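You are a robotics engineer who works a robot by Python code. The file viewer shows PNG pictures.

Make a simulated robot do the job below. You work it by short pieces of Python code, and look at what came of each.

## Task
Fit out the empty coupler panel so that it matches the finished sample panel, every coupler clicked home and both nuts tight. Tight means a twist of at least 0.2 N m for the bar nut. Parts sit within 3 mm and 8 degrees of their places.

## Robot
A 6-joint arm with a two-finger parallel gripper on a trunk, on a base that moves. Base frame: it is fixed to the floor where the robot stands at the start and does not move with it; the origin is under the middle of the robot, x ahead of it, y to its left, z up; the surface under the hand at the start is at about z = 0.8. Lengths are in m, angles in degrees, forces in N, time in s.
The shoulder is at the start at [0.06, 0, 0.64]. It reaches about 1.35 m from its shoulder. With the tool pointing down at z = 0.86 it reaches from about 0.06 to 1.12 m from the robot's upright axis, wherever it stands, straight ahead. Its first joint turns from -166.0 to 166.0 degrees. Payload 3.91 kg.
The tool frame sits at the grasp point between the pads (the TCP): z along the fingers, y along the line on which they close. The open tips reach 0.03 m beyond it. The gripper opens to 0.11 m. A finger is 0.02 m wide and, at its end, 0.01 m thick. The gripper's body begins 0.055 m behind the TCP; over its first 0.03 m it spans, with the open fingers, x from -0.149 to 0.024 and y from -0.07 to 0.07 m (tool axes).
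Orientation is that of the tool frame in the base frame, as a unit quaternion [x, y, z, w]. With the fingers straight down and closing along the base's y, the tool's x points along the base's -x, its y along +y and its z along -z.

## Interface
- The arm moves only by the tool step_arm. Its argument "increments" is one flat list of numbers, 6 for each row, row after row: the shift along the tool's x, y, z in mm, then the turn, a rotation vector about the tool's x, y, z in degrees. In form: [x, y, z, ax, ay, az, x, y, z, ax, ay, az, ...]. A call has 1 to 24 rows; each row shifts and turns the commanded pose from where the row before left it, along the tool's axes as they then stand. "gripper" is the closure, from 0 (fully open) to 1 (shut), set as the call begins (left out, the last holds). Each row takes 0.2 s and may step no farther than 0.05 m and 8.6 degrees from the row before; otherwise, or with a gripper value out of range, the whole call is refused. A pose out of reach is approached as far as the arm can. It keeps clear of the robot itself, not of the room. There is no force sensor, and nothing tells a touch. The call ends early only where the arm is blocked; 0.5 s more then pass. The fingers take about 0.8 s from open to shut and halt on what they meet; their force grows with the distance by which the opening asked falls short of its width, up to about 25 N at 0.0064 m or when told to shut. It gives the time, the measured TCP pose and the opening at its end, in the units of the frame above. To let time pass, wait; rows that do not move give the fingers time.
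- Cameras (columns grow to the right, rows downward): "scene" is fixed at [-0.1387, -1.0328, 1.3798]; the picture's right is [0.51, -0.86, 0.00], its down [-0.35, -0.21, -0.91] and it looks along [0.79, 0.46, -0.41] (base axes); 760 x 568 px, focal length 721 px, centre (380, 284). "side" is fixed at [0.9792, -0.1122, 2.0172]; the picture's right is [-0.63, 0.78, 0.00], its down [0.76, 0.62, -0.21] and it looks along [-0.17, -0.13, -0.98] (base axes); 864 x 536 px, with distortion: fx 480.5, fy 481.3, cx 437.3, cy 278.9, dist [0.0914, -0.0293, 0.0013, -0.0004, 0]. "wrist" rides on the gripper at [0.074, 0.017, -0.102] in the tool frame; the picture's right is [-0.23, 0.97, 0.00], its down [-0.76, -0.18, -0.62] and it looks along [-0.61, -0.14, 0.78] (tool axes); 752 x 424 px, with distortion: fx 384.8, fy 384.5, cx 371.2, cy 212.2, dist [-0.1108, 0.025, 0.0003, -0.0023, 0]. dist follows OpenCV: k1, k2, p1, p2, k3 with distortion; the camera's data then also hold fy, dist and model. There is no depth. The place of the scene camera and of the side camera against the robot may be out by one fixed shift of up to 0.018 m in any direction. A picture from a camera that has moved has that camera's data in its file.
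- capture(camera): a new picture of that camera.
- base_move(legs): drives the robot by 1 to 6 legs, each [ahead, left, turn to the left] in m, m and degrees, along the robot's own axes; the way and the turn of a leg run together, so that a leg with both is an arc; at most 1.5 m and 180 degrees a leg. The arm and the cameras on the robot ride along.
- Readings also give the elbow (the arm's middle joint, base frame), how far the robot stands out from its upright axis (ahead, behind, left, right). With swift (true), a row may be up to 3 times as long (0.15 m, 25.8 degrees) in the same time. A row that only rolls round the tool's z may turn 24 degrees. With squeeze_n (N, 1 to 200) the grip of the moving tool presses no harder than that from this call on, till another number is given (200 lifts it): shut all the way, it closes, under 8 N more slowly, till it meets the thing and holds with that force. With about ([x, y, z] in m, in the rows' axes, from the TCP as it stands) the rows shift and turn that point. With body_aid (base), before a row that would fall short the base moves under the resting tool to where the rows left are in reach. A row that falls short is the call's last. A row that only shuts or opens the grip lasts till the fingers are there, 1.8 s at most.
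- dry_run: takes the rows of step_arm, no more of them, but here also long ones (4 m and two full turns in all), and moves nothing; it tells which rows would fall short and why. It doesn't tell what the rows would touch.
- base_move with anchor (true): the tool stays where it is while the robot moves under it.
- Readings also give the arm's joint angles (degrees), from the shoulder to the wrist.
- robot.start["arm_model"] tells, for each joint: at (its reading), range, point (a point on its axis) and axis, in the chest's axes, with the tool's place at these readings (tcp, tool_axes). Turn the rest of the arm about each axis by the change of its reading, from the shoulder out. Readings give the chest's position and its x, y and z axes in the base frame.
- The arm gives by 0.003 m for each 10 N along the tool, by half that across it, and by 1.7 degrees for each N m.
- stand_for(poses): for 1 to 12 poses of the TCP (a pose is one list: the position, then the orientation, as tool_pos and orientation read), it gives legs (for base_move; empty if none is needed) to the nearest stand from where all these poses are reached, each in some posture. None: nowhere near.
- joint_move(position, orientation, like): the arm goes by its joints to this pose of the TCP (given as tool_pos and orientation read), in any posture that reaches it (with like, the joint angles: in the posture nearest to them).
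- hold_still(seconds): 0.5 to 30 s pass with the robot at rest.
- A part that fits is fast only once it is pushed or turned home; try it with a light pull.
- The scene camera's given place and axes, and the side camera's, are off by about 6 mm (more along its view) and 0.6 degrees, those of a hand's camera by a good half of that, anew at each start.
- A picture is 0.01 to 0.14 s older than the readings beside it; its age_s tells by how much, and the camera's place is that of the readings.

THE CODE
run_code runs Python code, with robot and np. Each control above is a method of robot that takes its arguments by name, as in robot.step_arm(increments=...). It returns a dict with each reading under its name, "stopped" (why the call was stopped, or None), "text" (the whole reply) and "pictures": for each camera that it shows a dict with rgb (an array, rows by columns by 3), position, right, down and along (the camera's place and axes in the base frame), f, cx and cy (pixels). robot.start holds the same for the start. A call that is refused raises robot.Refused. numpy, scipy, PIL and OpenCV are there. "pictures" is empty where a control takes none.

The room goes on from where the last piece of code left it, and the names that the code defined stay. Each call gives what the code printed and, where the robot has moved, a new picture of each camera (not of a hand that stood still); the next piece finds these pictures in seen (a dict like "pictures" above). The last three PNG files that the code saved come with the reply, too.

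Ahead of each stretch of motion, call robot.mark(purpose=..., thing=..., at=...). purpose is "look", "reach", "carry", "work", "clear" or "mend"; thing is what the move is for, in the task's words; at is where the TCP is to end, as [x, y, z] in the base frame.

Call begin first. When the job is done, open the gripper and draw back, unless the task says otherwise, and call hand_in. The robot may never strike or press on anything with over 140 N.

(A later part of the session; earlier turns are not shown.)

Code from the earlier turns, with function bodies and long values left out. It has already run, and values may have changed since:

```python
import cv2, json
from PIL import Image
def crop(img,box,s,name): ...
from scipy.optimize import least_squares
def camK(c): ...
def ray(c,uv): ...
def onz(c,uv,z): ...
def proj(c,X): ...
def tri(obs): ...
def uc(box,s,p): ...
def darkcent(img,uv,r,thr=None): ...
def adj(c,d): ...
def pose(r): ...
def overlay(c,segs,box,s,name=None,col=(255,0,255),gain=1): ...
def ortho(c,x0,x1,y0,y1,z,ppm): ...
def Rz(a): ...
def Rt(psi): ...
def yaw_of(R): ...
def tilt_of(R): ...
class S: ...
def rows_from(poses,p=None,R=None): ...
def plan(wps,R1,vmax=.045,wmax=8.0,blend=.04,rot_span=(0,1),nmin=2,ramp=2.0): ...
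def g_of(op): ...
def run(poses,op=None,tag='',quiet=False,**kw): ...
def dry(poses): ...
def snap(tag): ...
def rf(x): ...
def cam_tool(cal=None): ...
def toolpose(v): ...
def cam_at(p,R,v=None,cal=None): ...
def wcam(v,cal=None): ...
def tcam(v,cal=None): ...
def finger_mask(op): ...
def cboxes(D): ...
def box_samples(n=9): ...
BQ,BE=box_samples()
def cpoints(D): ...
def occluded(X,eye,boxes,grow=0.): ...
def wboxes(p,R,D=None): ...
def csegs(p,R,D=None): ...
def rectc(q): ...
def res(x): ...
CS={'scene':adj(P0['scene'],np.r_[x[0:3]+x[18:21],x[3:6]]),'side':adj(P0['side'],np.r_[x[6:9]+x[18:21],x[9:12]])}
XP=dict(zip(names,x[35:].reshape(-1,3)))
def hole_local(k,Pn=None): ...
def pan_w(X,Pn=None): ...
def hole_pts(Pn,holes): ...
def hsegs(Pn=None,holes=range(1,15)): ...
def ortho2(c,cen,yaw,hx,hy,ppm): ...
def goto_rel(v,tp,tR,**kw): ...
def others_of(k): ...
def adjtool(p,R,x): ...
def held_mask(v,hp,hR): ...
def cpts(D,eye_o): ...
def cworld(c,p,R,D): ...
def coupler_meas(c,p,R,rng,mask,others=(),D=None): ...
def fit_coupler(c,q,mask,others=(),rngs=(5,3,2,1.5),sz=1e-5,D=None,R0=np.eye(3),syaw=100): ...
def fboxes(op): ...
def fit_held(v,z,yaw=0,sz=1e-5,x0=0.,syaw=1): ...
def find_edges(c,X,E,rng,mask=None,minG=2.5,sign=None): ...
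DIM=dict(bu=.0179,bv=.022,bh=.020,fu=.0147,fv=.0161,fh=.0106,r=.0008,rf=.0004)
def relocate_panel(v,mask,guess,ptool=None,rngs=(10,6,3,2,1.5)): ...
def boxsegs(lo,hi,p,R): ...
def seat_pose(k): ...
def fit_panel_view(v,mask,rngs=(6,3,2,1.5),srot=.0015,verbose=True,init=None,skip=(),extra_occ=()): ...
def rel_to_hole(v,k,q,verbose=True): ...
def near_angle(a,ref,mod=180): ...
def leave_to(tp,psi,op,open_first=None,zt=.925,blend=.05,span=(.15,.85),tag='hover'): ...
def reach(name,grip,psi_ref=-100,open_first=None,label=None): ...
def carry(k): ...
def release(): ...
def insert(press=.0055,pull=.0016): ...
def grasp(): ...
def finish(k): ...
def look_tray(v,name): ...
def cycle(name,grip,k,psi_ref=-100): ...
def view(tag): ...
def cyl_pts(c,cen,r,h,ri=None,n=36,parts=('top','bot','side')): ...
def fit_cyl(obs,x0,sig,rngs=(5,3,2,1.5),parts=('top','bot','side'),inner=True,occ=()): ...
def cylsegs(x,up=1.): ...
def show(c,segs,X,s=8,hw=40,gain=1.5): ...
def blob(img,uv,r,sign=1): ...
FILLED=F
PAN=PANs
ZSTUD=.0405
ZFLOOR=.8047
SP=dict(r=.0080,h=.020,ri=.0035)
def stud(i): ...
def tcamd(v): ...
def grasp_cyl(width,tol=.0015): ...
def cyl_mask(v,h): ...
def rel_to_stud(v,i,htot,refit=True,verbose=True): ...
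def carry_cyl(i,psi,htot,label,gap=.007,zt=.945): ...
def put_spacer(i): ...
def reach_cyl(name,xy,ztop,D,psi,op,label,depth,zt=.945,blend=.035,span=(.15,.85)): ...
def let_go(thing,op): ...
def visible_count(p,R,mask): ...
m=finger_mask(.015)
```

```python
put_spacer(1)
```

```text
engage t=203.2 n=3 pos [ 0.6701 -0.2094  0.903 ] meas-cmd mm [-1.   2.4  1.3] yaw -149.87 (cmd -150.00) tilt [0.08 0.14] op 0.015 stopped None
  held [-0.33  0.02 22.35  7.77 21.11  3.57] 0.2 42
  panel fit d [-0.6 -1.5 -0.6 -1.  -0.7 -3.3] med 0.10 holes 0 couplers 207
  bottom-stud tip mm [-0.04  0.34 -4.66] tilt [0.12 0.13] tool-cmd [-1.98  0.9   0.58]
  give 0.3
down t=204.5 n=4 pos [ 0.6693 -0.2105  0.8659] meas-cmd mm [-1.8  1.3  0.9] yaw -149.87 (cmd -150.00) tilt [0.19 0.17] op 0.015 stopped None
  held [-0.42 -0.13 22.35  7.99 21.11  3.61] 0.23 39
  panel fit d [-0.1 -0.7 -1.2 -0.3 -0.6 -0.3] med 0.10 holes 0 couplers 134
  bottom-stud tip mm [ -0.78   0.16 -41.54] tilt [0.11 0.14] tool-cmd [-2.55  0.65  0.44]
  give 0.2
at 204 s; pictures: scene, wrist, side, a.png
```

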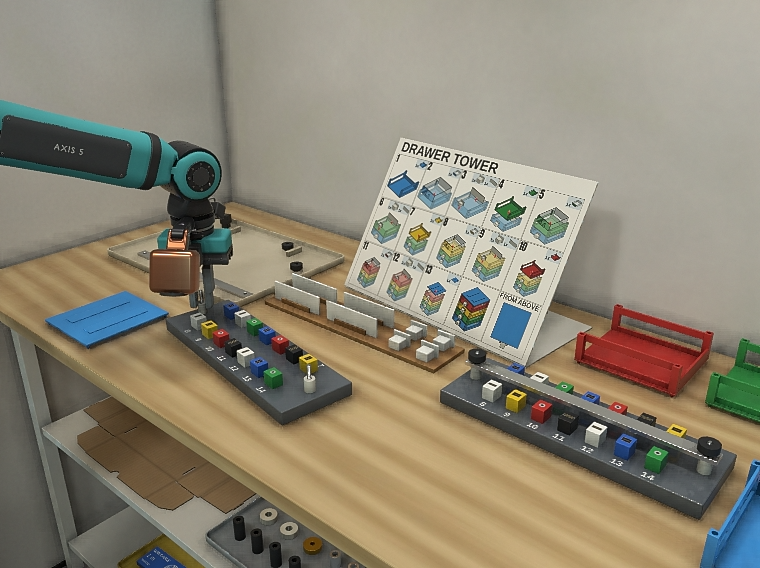

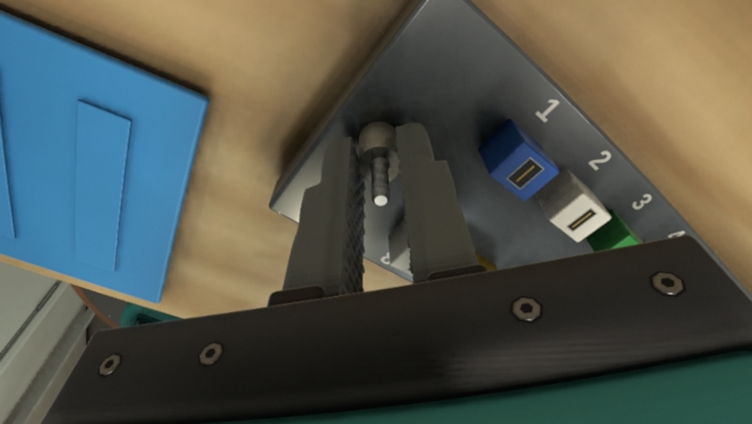

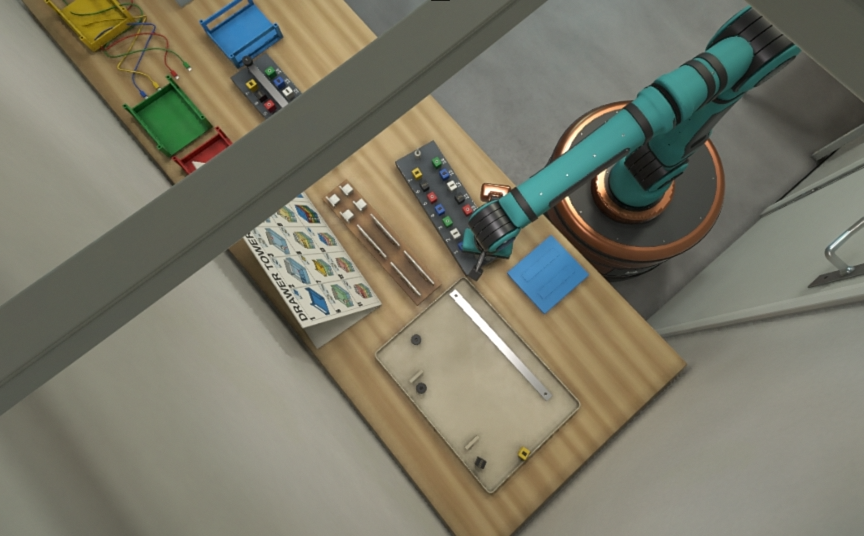

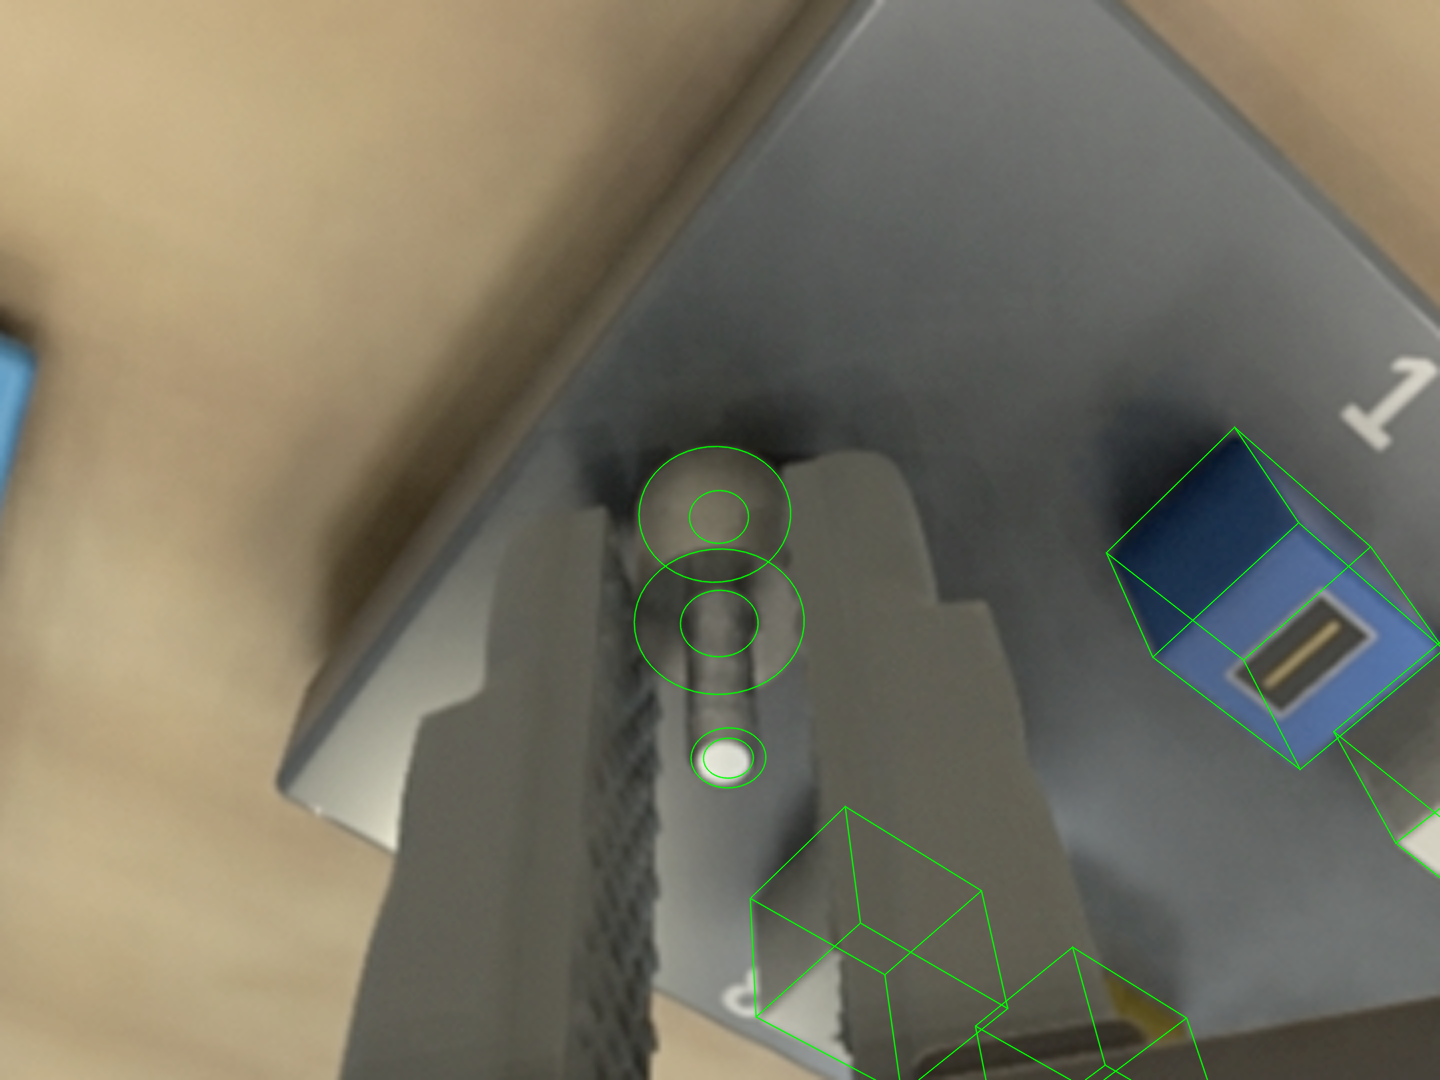

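```python
ZBAR=ZFLOOR+.005
def fit_circle(c,cen,r,mask,rngs=(4,2.5,1.5,1.5)):
    a=np.arange(24)*np.pi/12; U=np.c_[np.cos(a),np.sin(a),0*a]; T=np.c_[-np.sin(a),np.cos(a),0*a]; x=np.r_[cen[:2],r]
    for rng in rngs:
        ok,m,n,w=find_edges(c,np.r_[x[:2],cen[2]]+x[2]*U,T,rng,mask)
        if ok.sum()<16: return None
        s=least_squares(lambda x:np.r_[(((proj(c,np.r_[x[:2],cen[2]]+x[2]*U)-m)*n).sum(1)*w)[ok],(x[2]-r)/.0005*.3],x,x_scale=.001,loss='cauchy',f_scale=.4); x=s.x
    return x,np.median(np.abs(s.fun[:-1]))
est={'A':[],'B':[]}; ims=[]
for v in S.views:
    c=wcam(v)
    for k,X in(('A',np.array([.7875,-.2025,ZBAR])),('B',np.array([.8393,.1135,ZBAR]))):
        Y=X-c['position']
        if Y@c['along']<.6*np.linalg.norm(Y) or np.linalg.norm(Y)>.3: continue
        uv=proj(c,X)
        if not(10<uv[0]<742 and 10<uv[1]<414): continue
        f=fit_circle(c,X,.0035,finger_mask(v['op']))
        if f is None: continue
        print(k,v['tag'],'psi %.0f'%yaw_of(v['R']),np.round(f[0]*1e3,2),'%.2f'%f[1],np.round(uv),'dist %.2f'%np.linalg.norm(Y)); est[k].append(f[0])
print(XP['barA'],XP['barB'])
```

```text
A hover yel1 psi -67 [ 787.43 -201.32    3.78] 0.05 [165. 142.] dist 0.21
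A at yel1 psi -67 [ 787.16 -202.63    3.79] 0.09 [141. 168.] dist 0.20
B hover red2 psi -90 [839.06 112.95   3.88] 0.03 [ 84. 215.] dist 0.27
B at red2 psi -91 [843.35 114.06   3.73] 0.04 [ 51. 249.] dist 0.26
B hover grn2 psi -125 [838.5  113.96   3.65] 0.15 [ 34. 221.] dist 0.30
A hover blk1 psi -21 [ 788.63 -203.22    3.91] 0.10 [67. 98.] dist 0.23
A at blk1 psi -21 [ 788.21 -202.92    3.99] 0.12 [ 34. 123.] dist 0.21
B hover grn1 psi -140 [839.59 113.25   3.54] 0.10 [ 69. 222.] dist 0.28
B at grn1 psi -144 [838.   113.24   3.55] 0.10 [ 60. 262.] dist 0.27
B hover yel2 psi -99 [839.89 113.79   3.92] 0.13 [190. 163.] dist 0.22
B at yel2 psi -99 [840.14 113.48   3.96] 0.06 [169. 190.] dist 0.20
B hover wht2 psi -85 [839.76 114.11   3.93] 0.06 [ 83. 141.] dist 0.24
B at wht2 psi -85 [838.84 113.58   3.94] 0.05 [ 48. 163.] dist 0.22
B hover blu3 psi -90 [841.71 112.64   3.89] 0.12 [42. 74.] dist 0.23
[ 0.7868 -0.2031  0.8103] [0.8386 0.1133 0.8098]
at 204 s; pictures: none, as the robot has not moved
```

```python
BA_,BB_=np.array([.7878,-.2025,ZBAR]),np.array([.8393,.1136,ZBAR]); BC=(BA_+BB_)/2; BPSI=np.degrees(np.arctan2(*(BA_-BB_)[1::-1])); print(BC,BPSI)
let_go('second spacer',.028)
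robot.mark(purpose='reach',thing='bar',at=[float(BC[0]),float(BC[1]),ZFLOOR+.0305])
leave_to(BC+[0,0,.042]-np.array([-.001,.0015,.002]),BPSI,.034,zt=.94,blend=.035,span=(.2,.85),tag='hover bar')
v=snap('hover bar'); S.v=v
def bar_pts(x,z,s0=-.06,s1=.06):
    "top long edges; x = lateral offset, yaw (deg) in a frame whose x runs along the bar"
    s=np.linspace(s0,s1,41); X=np.vstack([np.c_[s,np.full(41,sg*x[2]/2),0*s] for sg in(-1,1)]); return X@Rz(x[1]).T+[0,x[0],z],np.tile(Rz(x[1])[:,0],(82,1))
def fit_bar(v,z,mask,rngs=(5,3,2,1.5)):
    c=tcam(v); x=np.array([0,0,.0196])
    for rng in rngs:
        X,E=bar_pts(x,z); ok,m,n,w=find_edges(c,X,E,rng,mask); ok&=~occluded(X,c['position'],fboxes(v['op']),.0005)
        s=least_squares(lambda x:np.r_[(((proj(c,bar_pts(x,z)[0])-m)*n).sum(1)*w)[ok],(x[2]-.0196)/.0005*.3],x,x_scale=[.001,.3,.001],loss='cauchy',f_scale=.4); x=s.x
    X,_=bar_pts(x,z); S.im1=overlay(c,[X[:41],X[41:]],(230,0,530,300),3,col=(0,255,0),gain=1.3)
    return x,round(float(np.median(np.abs(s.fun))),2),ok[:41].sum(),ok[41:].sum()
p,R=toolpose(v); print(p,v['p'],R.T@(BC-p))
print(fit_bar(v,p[2]-ZBAR,finger_mask(v['op']))); Image.fromarray(S.im1).save('a.png')
```

```text
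[ 0.8135 -0.0445  0.8097] -99.25350426572778
hover bar t=208.4 n=12 pos [ 0.8128 -0.0457  0.8523] meas-cmd mm [-1.8  0.3  2.6] yaw -99.24 (cmd -99.25) tilt [ 0.24 -0.1 ] op 0.0338 stopped None
[ 0.8133 -0.0449  0.8513] [ 0.8128 -0.0457  0.8523] [0.0002 0.0003 0.0416]
(array([0.0011, 0.214 , 0.0197]), 0.23, np.int64(39), np.int64(37))
at 208 s; pictures: scene, wrist, side, a.png
```

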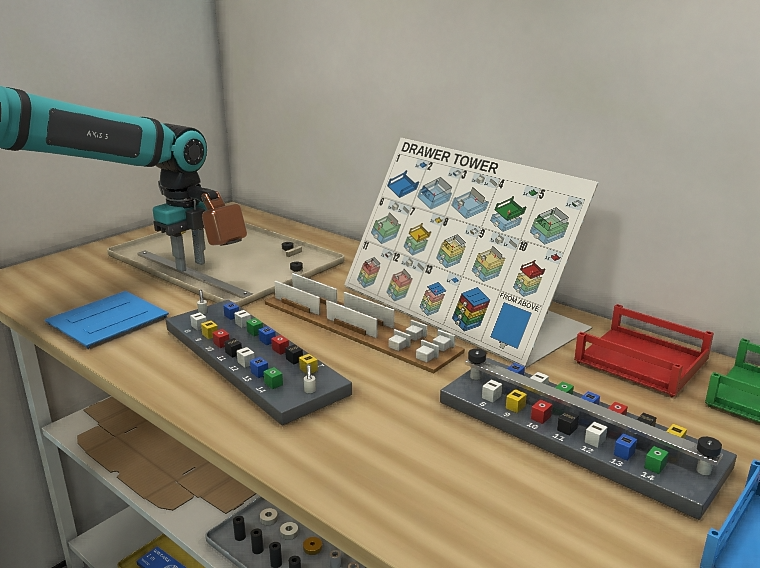

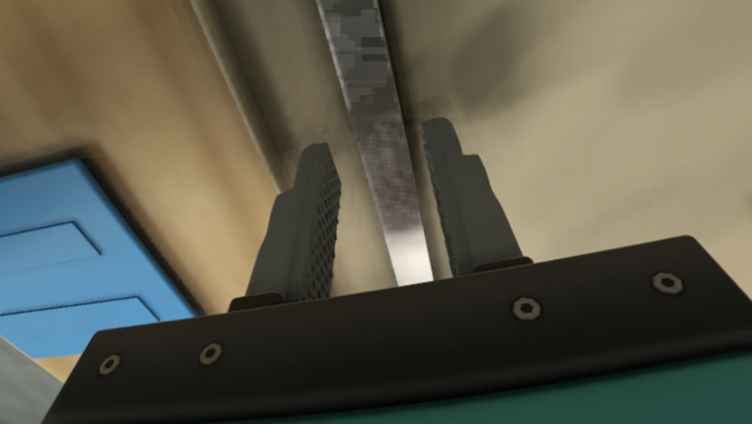

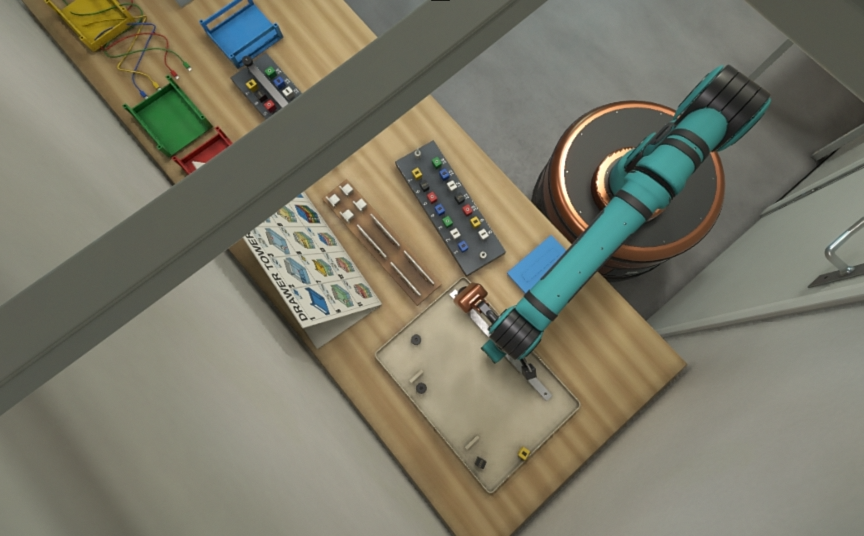

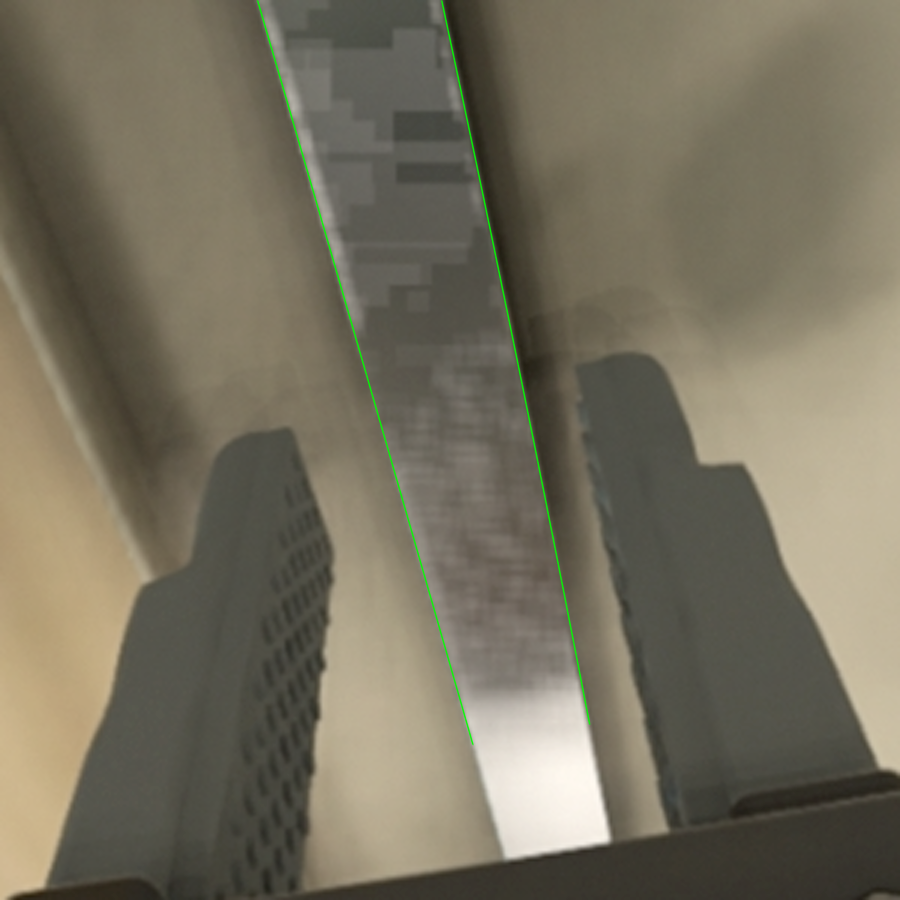

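```python
def mpos(v): return (toolpose(v)[0]+v['p'])/2
p=mpos(v); cp=S.p+S.R@[.0006,.0010,0]; cp[2]=S.p[2]+(ZFLOOR+.0304-p[2])
run(plan([cp+[0,0,.008],cp],Rt(yaw_of(S.R)-.2),vmax=.009,blend=.004),tag='down')
v1=snap('at bar'); print(fit_bar(v1,mpos(v1)[2]-ZBAR,finger_mask(v1['op'])))
r=run([(S.p,S.R)],op=0,tag='close')
v2=snap('closed bar'); print(fit_bar(v2,mpos(v2)[2]-ZBAR,finger_mask(v2['op']))); Image.fromarray(S.im1).save('a.png')
for w in(v,v1,v2):
    R=toolpose(w)[1]; print(np.round(R.T@(BC-toolpose(w)[0])*1e3,2),np.round(R.T@(BC-w['p'])*1e3,2),np.round(R.T@(BC-w['cp'])*1e3,2),tilt_of(R))
```

```text
down t=209.2 n=2 pos [ 0.8142 -0.0438  0.8356] meas-cmd mm [-1.4  1.7  2.6] yaw -99.24 (cmd -99.45) tilt [ 0.24 -0.1 ] op 0.0338 stopped None
(array([-0.0004,  0.2942,  0.0201]), 0.2, np.int64(39), np.int64(37))
close t=209.7 n=1 pos [ 0.8137 -0.0437  0.8359] meas-cmd mm [-1.9  1.8  2.9] yaw -99.24 (cmd -99.45) tilt [ 0.24 -0.1 ] op 0.0195 stopped None
(array([0.    , 0.2093, 0.02  ]), 0.14, np.int64(30), np.int64(13))
[ 0.24  0.34 41.6 ] [ 1.08  0.76 42.6 ] [ 1.06 -1.02 40.01] [0.4147 0.2252]
[-0.73 -1.54 25.13] [-0.85 -0.49 25.9 ] [ 0.63 -2.18 23.31] [0.2535 0.0733]
[-0.78 -1.02 25.43] [-0.88  0.05 26.2 ] [ 0.62 -2.16 23.31] [0.2659 0.1232]
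at 210 s; pictures: scene, wrist, side, a.png
```

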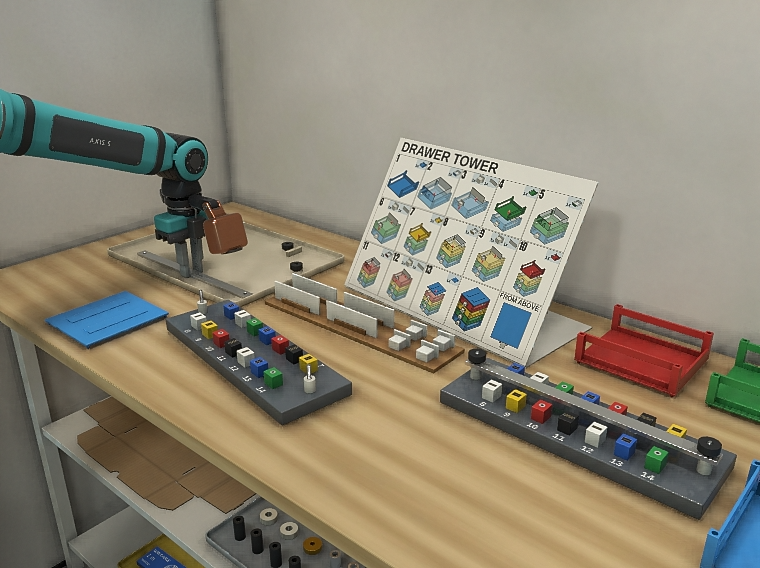

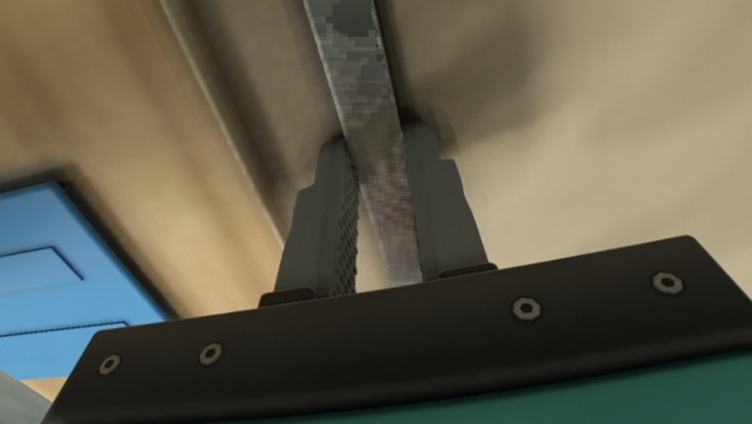

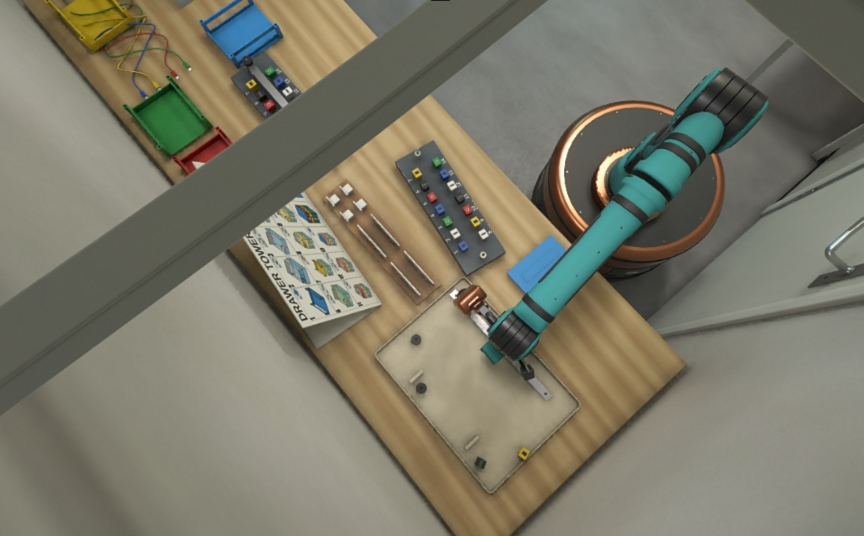

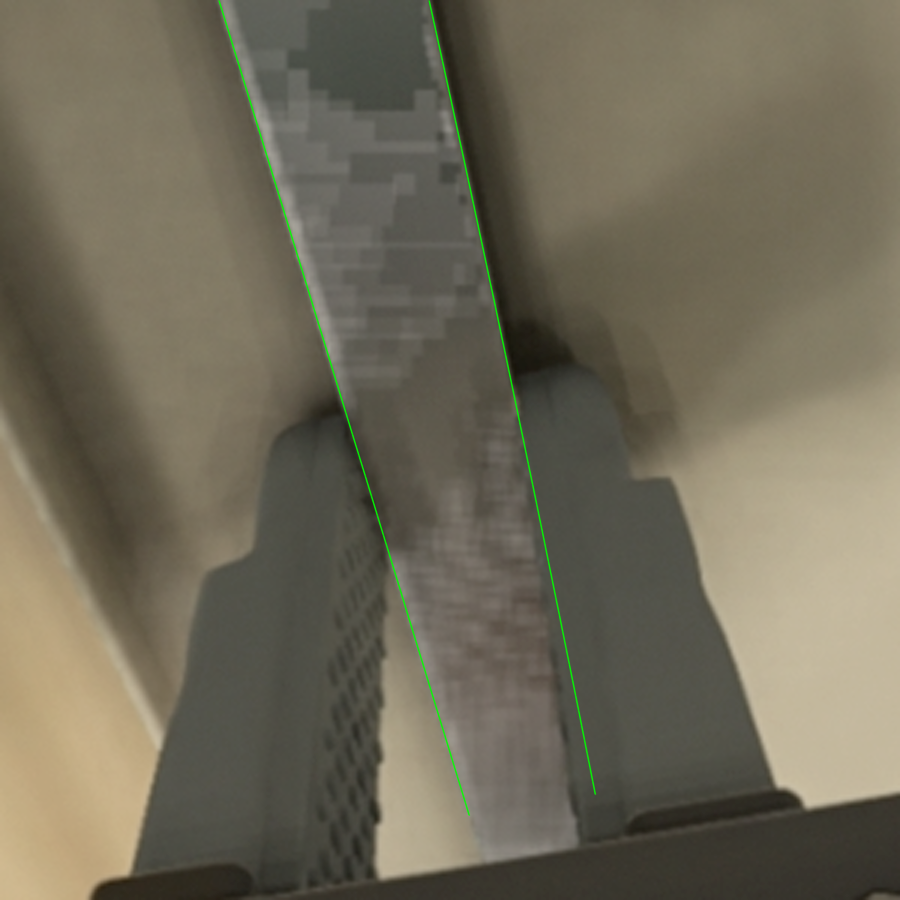

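```python
HB=np.array([-.0003,0,.0255]); HBY=.2
R=Rt(PAN['yaw']-90+HBY); cen=pan_w([0,0,ZSTUD]); tp=cen+[0,0,.008+.005]-R@HB
robot.mark(purpose='carry',thing='bar onto the studs',at=[float(a) for a in tp-[0,0,.029]])
leave_to(tp-np.array([-.0025,0,.0003]),yaw_of(R),None,zt=.94,blend=.04,span=(.2,.8),tag='hover bar on studs')
def bar_mask(v):
    m=finger_mask(v['op']); X=np.array([[x,y,z] for x in(-.1,.056) for y in(-.0105,.0105) for z in(HB[2],HB[2]+.005)])
    cv2.fillConvexPoly(m,cv2.convexHull(np.round(proj(cam_tool(),X)).astype(np.int32)),1); return cv2.dilate(m,np.ones((3,3),np.uint8))
def rel_bar(v,verbose=True):
    x,e,n1,n2=fit_bar(v,HB[2],finger_mask(v['op']),rngs=(3,2,1.5))
    p,R,_=fit_panel_view(v,bar_mask(v),verbose=verbose); B=R@Rz(x[1]); o=p+R@[HB[0],x[0],HB[2]+.005]
    Pm=Rz(PAN['yaw']); d1=(o+B@[.16,0,0]-stud(1))@Pm; d2=(o+B@[-.16,0,0]-stud(2))@Pm
    if verbose: print('  bar in hand',np.round(x*[1e3,1,1e3],2),e,n1,n2,'\n  hole-stud (across,along,up) 1:',np.round(d1*1e3,2),'2:',np.round(d2*1e3,2),'tool-cmd',np.round((p-v['cp'])*1e3,2))
    return d1,d2,p,R,o,B
v=snap('hover bar on studs'); S.v=v; d1,d2,p,R,o,B=rel_bar(v)
def avg(cam,n=6): return np.mean([robot.capture(camera=cam)['pictures'][cam]['rgb'].astype(float) for i in range(n)],0).round().astype(np.uint8)
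def barsegs(o,B):
    a=np.linspace(0,2*np.pi,25); U=np.c_[np.cos(a),np.sin(a),0*a]*.004
    return [(np.array([[.172,.01,-.005],[.172,-.01,-.005],[-.172,-.01,-.005],[-.172,.01,-.005],[.172,.01,-.005]]))@B.T+o]+[(U+[s_,0,-.005])@B.T+o for s_ in(.16,-.16)]
def check_ends(o,B):
    cs=dict(CS['side'],rgb=avg('side')); cc=dict(CS['scene'],rgb=avg('scene'))
    sg=barsegs(o,B)+[s_ for i in(1,2) for s_ in cylsegs(np.r_[stud(i),.003,.021,.002])]
    Image.fromarray(np.vstack([np.hstack([show(c_,sg_,stud(i),s=10,hw=22,gain=1.2) for c_,i in((cc,1),(cc,2),(cs,1))]) for sg_ in([],sg)])).save('b.png'); return cs,cc
cs,cc=check_ends(o,B)
```

```text
hover bar on studs t=212.8 n=13 pos [ 0.6157 -0.3609  0.9039] meas-cmd mm [-0.8  0.5  1.1] yaw -109.63 (cmd -109.88) tilt [0.19 0.13] op 0.0195 stopped None
  panel fit d [-1.  -0.9 -0.9  0.2 -2.  -2.9] med 0.13 holes 0 couplers 213
  bar in hand [ 0.03  0.18 20.12] 0.1 30 13 
  hole-stud (across,along,up) 1: [-0.27 -1.34 10.49] 2: [ 1.09 -1.34  8.88] tool-cmd [-2.47 -1.6   1.98]
at 213 s; pictures: scene, wrist, side, b.png
```

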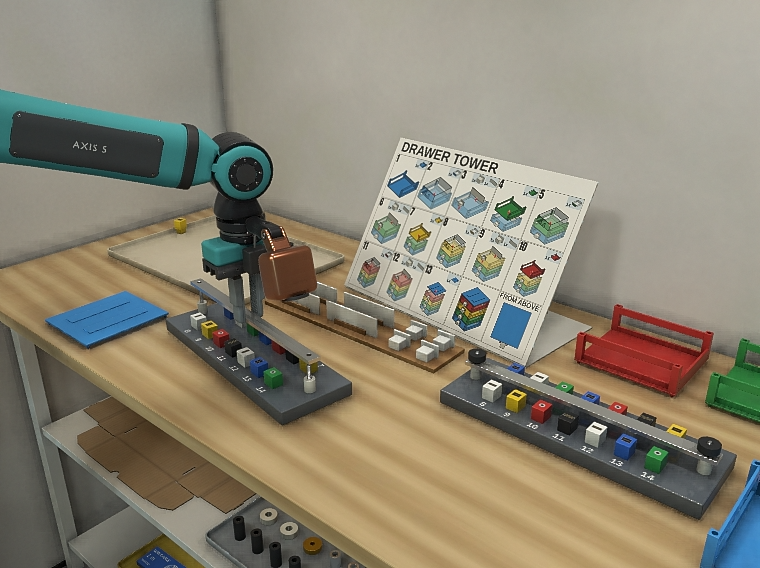

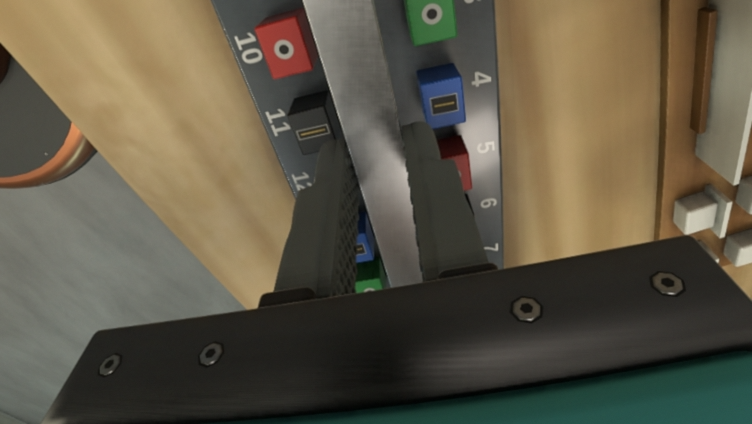

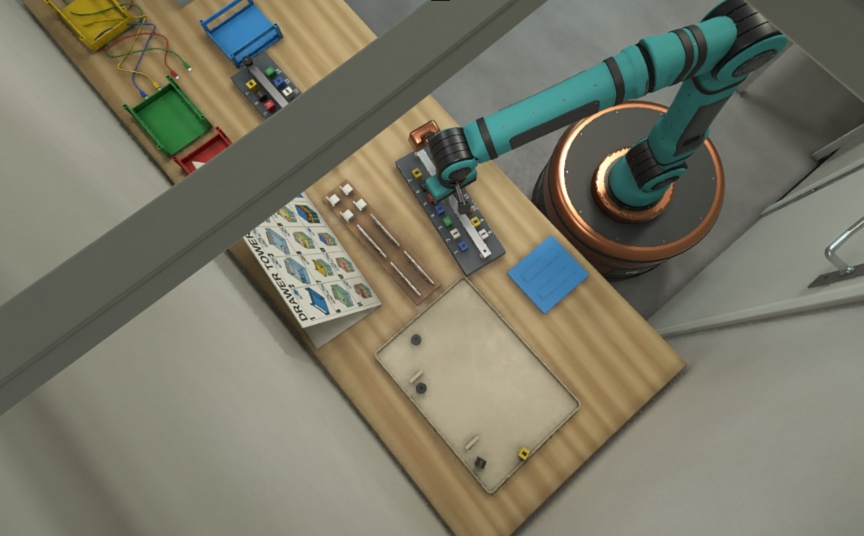

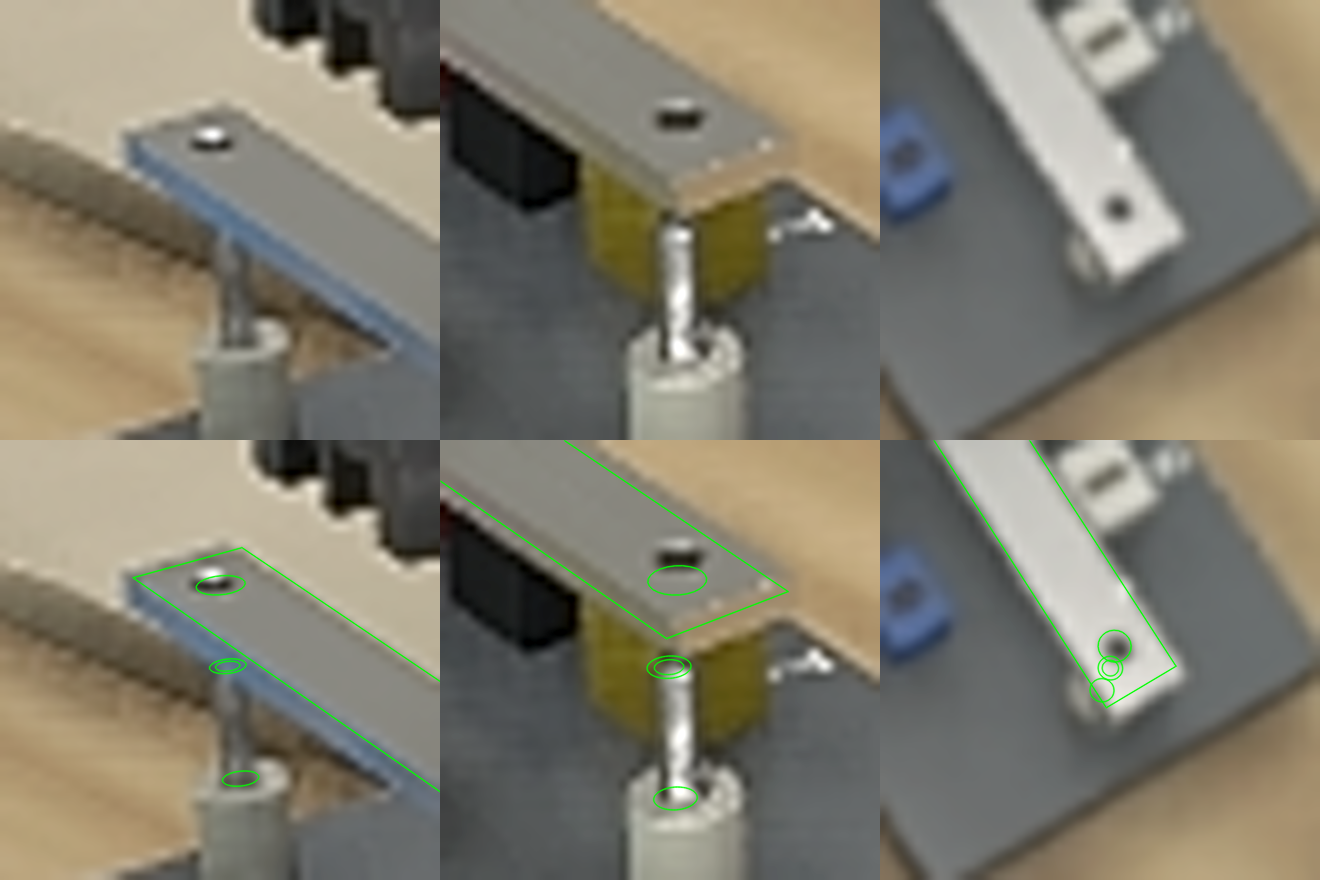

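```python
def reg_fixed(c0,occ_extra,rngs=(3,2,1.5,1.2)):
    "refit a fixed camera (shift + roll about the vertical) on the couplers, spacers and studs"
    nb=len(BQ); x=np.zeros(4); cen=pan_w([0,0,0])
    def mk(x):
        Q=Rz(x[3]*57.3); o=dict(c0); o['position']=cen+Q@(c0['position']-cen)+x[:3]
        for k in('right','down','along'): o[k]=Q@c0[k]
        return o
    occ={k:wboxes(*seat_pose(k))[:1] for k in FILLED}
    for rng in rngs:
        c=mk(x); XX=[];MM=[];NN=[];WW=[]
        for k in FILLED:
            p,R=seat_pose(k); idx,m,n,w=coupler_meas(c,p,R,rng,None,[b for kk in occ if kk!=k for b in occ[kk]]+occ_extra)
            X=cworld(c,p,R,DIM)[idx]; g=(idx<nb)&(X[:,2]>PAN['z']+.002); XX.append(X[g]);MM.append(m[g]);NN.append(n[g]);WW.append(w[g])
        X,m,n,w=np.vstack(XX),np.vstack(MM),np.vstack(NN),np.concatenate(WW)
        s=least_squares(lambda x:np.r_[((proj(mk(x),X)-m)*n).sum(1)*w,x[:2]/.004*.3,x[2]/.0007*.3,x[3]/.01*.3],x,x_scale=.001,loss='cauchy',f_scale=.3); x=s.x
    print('  reg',np.round(x*1e3,2),len(X),np.median(np.abs(s.fun))); return mk(x)
hand=[(o,np.array([.174,.012,.006]),B),(p+R@[0,0,-.015],np.array([.012,.032,.045]),R),(p+R@[-.06,0,-.12],np.array([.09,.04,.065]),R),(p+R@[0,0,-.16],np.array([.03,.072,.105]),R),(p+R@[.07,.015,-.11],np.array([.035,.02,.025]),R),(p+[0,0,.21],np.array([.065,.065,.065]),np.eye(3))]
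c1=reg_fixed(cc,hand); c2=reg_fixed(cs,hand)
Pm=Rz(PAN['yaw'])
def hole_obs(c,X,r=3): 
    g=c['rgb'].astype(float).mean(2); uv=proj(c,X); x0,y0=int(round(uv[0]))-3,int(round(uv[1]))-3; w=g[y0:y0+7,x0:x0+7]; j=np.unravel_index(np.argmin(w),w.shape)
    return darkcent(c['rgb'],[x0+j[1],y0+j[0]],r)
top=lambda s_: o+B@[s_,0,-.005]
u=hole_obs(c2,top(.16)); 
for z in(.0545,.0555,.0565): print('side hole1',z,(onz(c2,u,PAN['z']+z)-stud(1))@Pm*1e3)
u2=hole_obs(c1,top(-.16),4)
for z in(.0545,.0555,.0565,.0575): print('scene hole2',z,(onz(c1,u2,PAN['z']+z)-stud(2))@Pm*1e3)
u1=uc((0,0),1,proj(c1,top(.16)))
sg=barsegs(o,B)+[s_ for i in(1,2) for s_ in cylsegs(np.r_[stud(i),.003,.021,.002])+cylsegs(np.r_[stud(i)-[0,0,.021],.008,.02,.008])]
Image.fromarray(np.hstack([show(c_,sg,stud(i),s=12,hw=19,gain=1.2) for c_,i in((c1,1),(c1,2),(c2,1))])).save('b.png')
```

```text
reg [-1.68 -0.94  0.03 -3.96] 432 0.0782443590368989
  reg [ 0.08  0.33  0.44 -3.62] 283 0.09403316660549872
side hole1 0.0545 [ 0.0132 -0.7789 14.    ]
side hole1 0.0555 [ 0.2478 -0.5973 15.    ]
side hole1 0.0565 [ 0.4825 -0.4157 16.    ]
scene hole2 0.0545 [ 2.4181  1.3002 14.    ]
scene hole2 0.0555 [ 1.4577 -0.1712 15.    ]
scene hole2 0.0565 [ 0.4974 -1.6426 16.    ]
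scene hole2 0.0575 [-0.4629 -3.114  17.    ]
at 213 s; pictures: b.png
```

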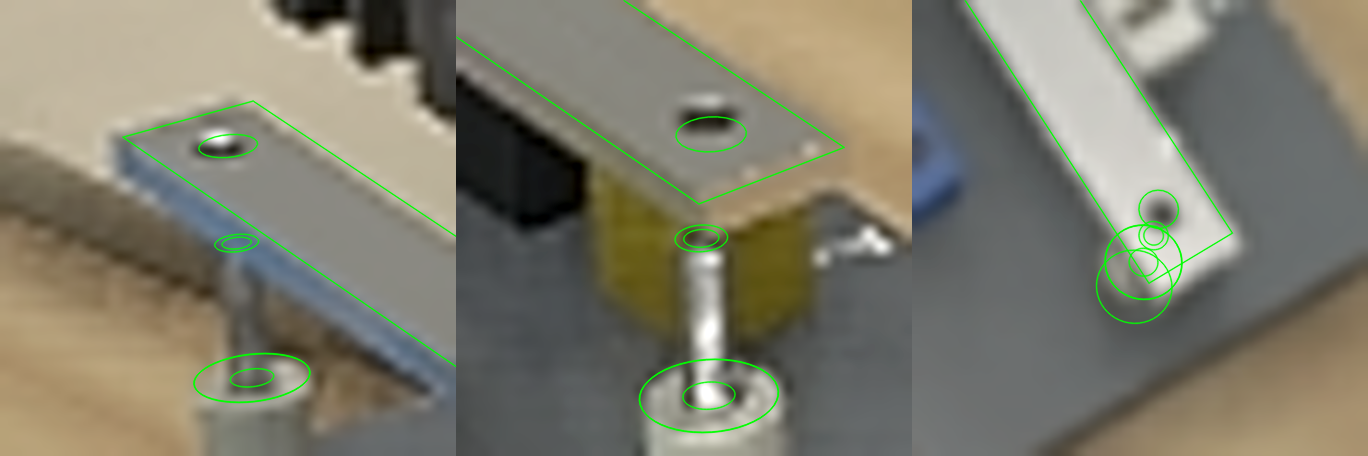

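```python
base=S.p+Pm@[-.0005,.0008,0]-[0,0,.0102]; R1=Rt(yaw_of(S.R)-.2); off0=p-S.v['cp']
run([(base+[0,0,z],R1) for z in(.006,.0015,-.0015,-.0045)],tag='engage bar')
v=snap('engage bar'); d1,d2,p1,R,o,B=rel_bar(v); print('give %.1f'%((p1-v['cp']-off0)[2]*1e3))
cs,cc=check_ends(o,B)
```

```text
engage bar t=213.9 n=4 pos [ 0.6148 -0.3599  0.8899] meas-cmd mm [-1.5  0.5  1.8] yaw -110.04 (cmd -110.08) tilt [-0.19 -0.13] op 0.0195 stopped None
  panel fit d [-0.8 -3.1 -1.5 13.2 -1.  -4.5] med 0.14 holes 0 couplers 183
  bar in hand [-0.07  0.16 19.93] 0.11 30 13 
  hole-stud (across,along,up) 1: [ 1.2  -0.58 -4.95] 2: [-0.98 -0.56 -8.35] tool-cmd [-2.33 -1.86  0.35]
give -1.6
at 214 s; pictures: scene, wrist, side, b.png
```

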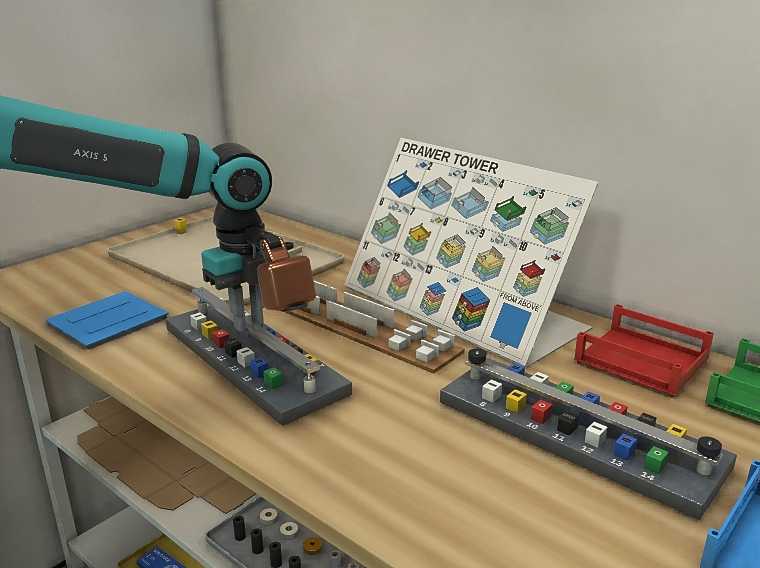

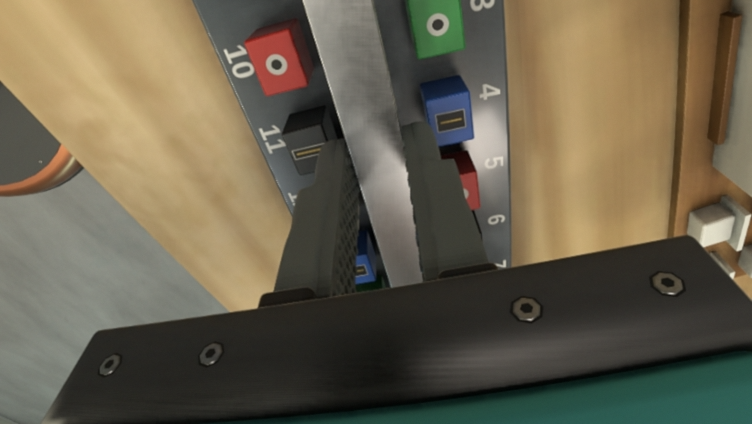

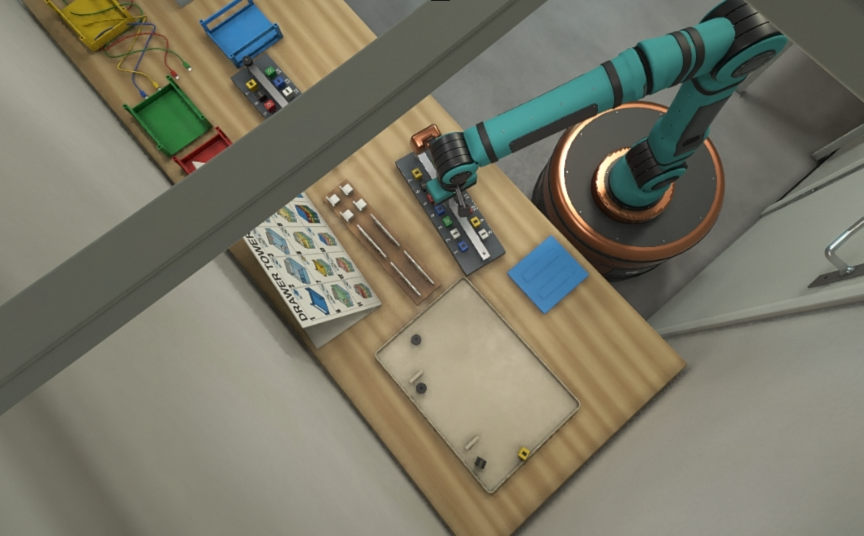

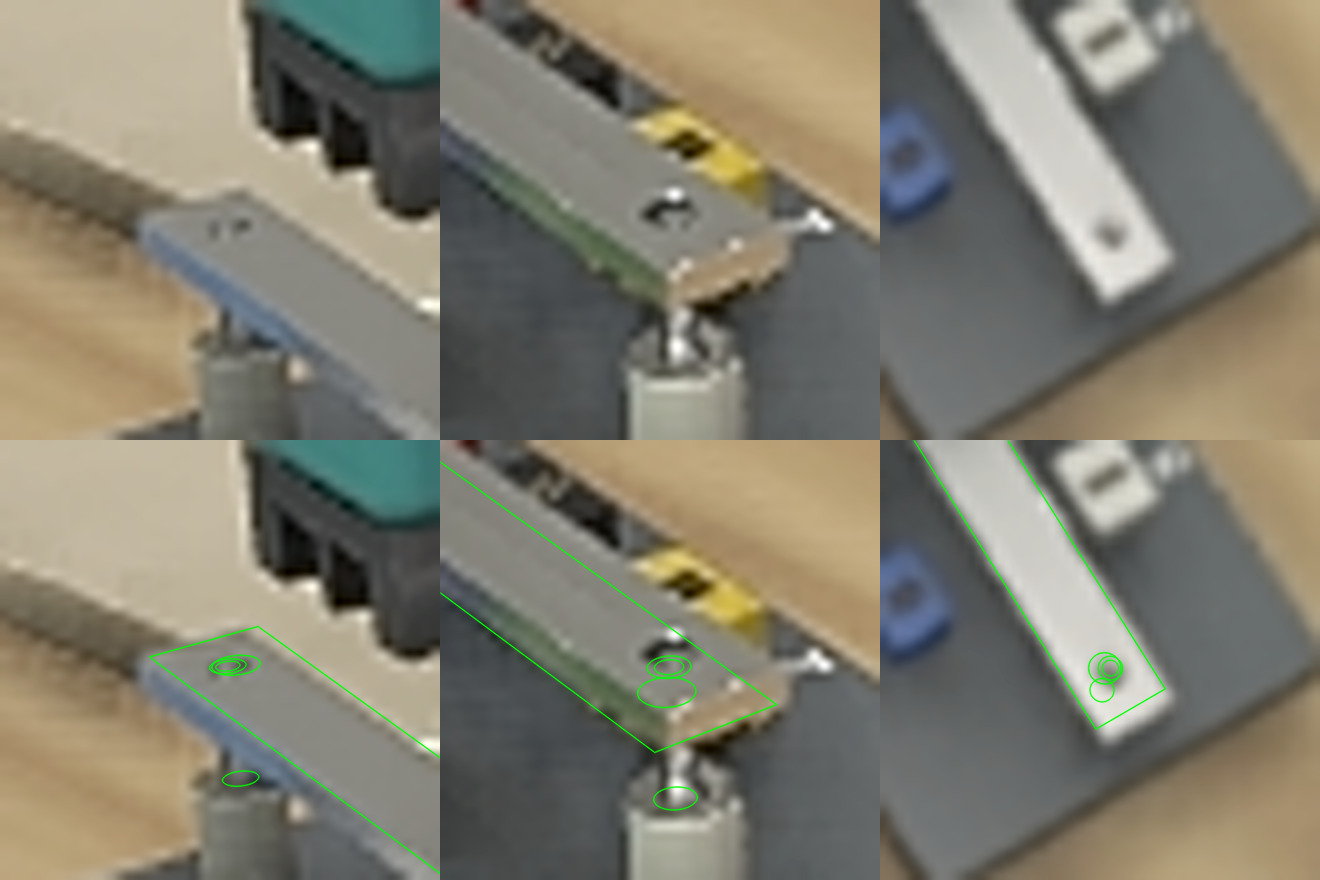

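```python
run(plan([S.p-[0,0,.0155]],S.R,vmax=.009),tag='bar down')
v=snap('bar down'); d1,d2,p1,R,o,B=rel_bar(v); print('give %.1f'%((p1-v['cp']-off0)[2]*1e3))
assert (d1[2]+d2[2])/2<-.018
let_go('bar',.0265)
cs,cc=check_ends(pan_w([0,0,.0194]),Rt(PAN['yaw']-90))
print(S.last['joint angles'],S.last['text'])
```

```text
bar down t=214.8 n=2 pos [ 0.6152 -0.3591  0.8739] meas-cmd mm [-1.1  1.3  1.3] yaw -110.20 (cmd -110.08) tilt [ 0.07 -0.09] op 0.0195 stopped None
  panel fit d [ 0.3 -0.6 -2.4  1.1 -0.5 -2.7] med 0.13 holes 0 couplers 160
  bar in hand [-0.04  0.07 19.97] 0.1 30 13 
  hole-stud (across,along,up) 1: [  0.34  -0.49 -20.78] 2: [ -1.06  -0.48 -22.13] tool-cmd [-2.84 -1.38  1.05]
give -0.9
[33.0, 7.7, 0.0, 101.8, 0.1, 70.3, 77.0] t: 215.3
tool_pos: [0.6145, -0.3604, 0.8755]
orientation: [0.82, 0.572, 0.0, 0.0]
opening: 0.0263
joint angles: [33.0, 7.7, 0.0, 101.8, 0.1, 70.3, 77.0]
elbow: [0.1677, -0.0655, 1.221]
joints allow a turn about the tool's z of: [90.0, -250.0]
robot x, y, heading: [0.003, -0.0008, 0.1]
stands out: [0.681, 0.305, 0.305, 0.511]
chest position: [0.0621, -0.0009, 0.6389]
chest axes: [[1.0, 0.0002, -0.0031], [-0.0002, 1.0, 0.0015], [0.0031, -0.0015, 1.0]]
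at 215 s; pictures: scene, wrist, side, b.png
```

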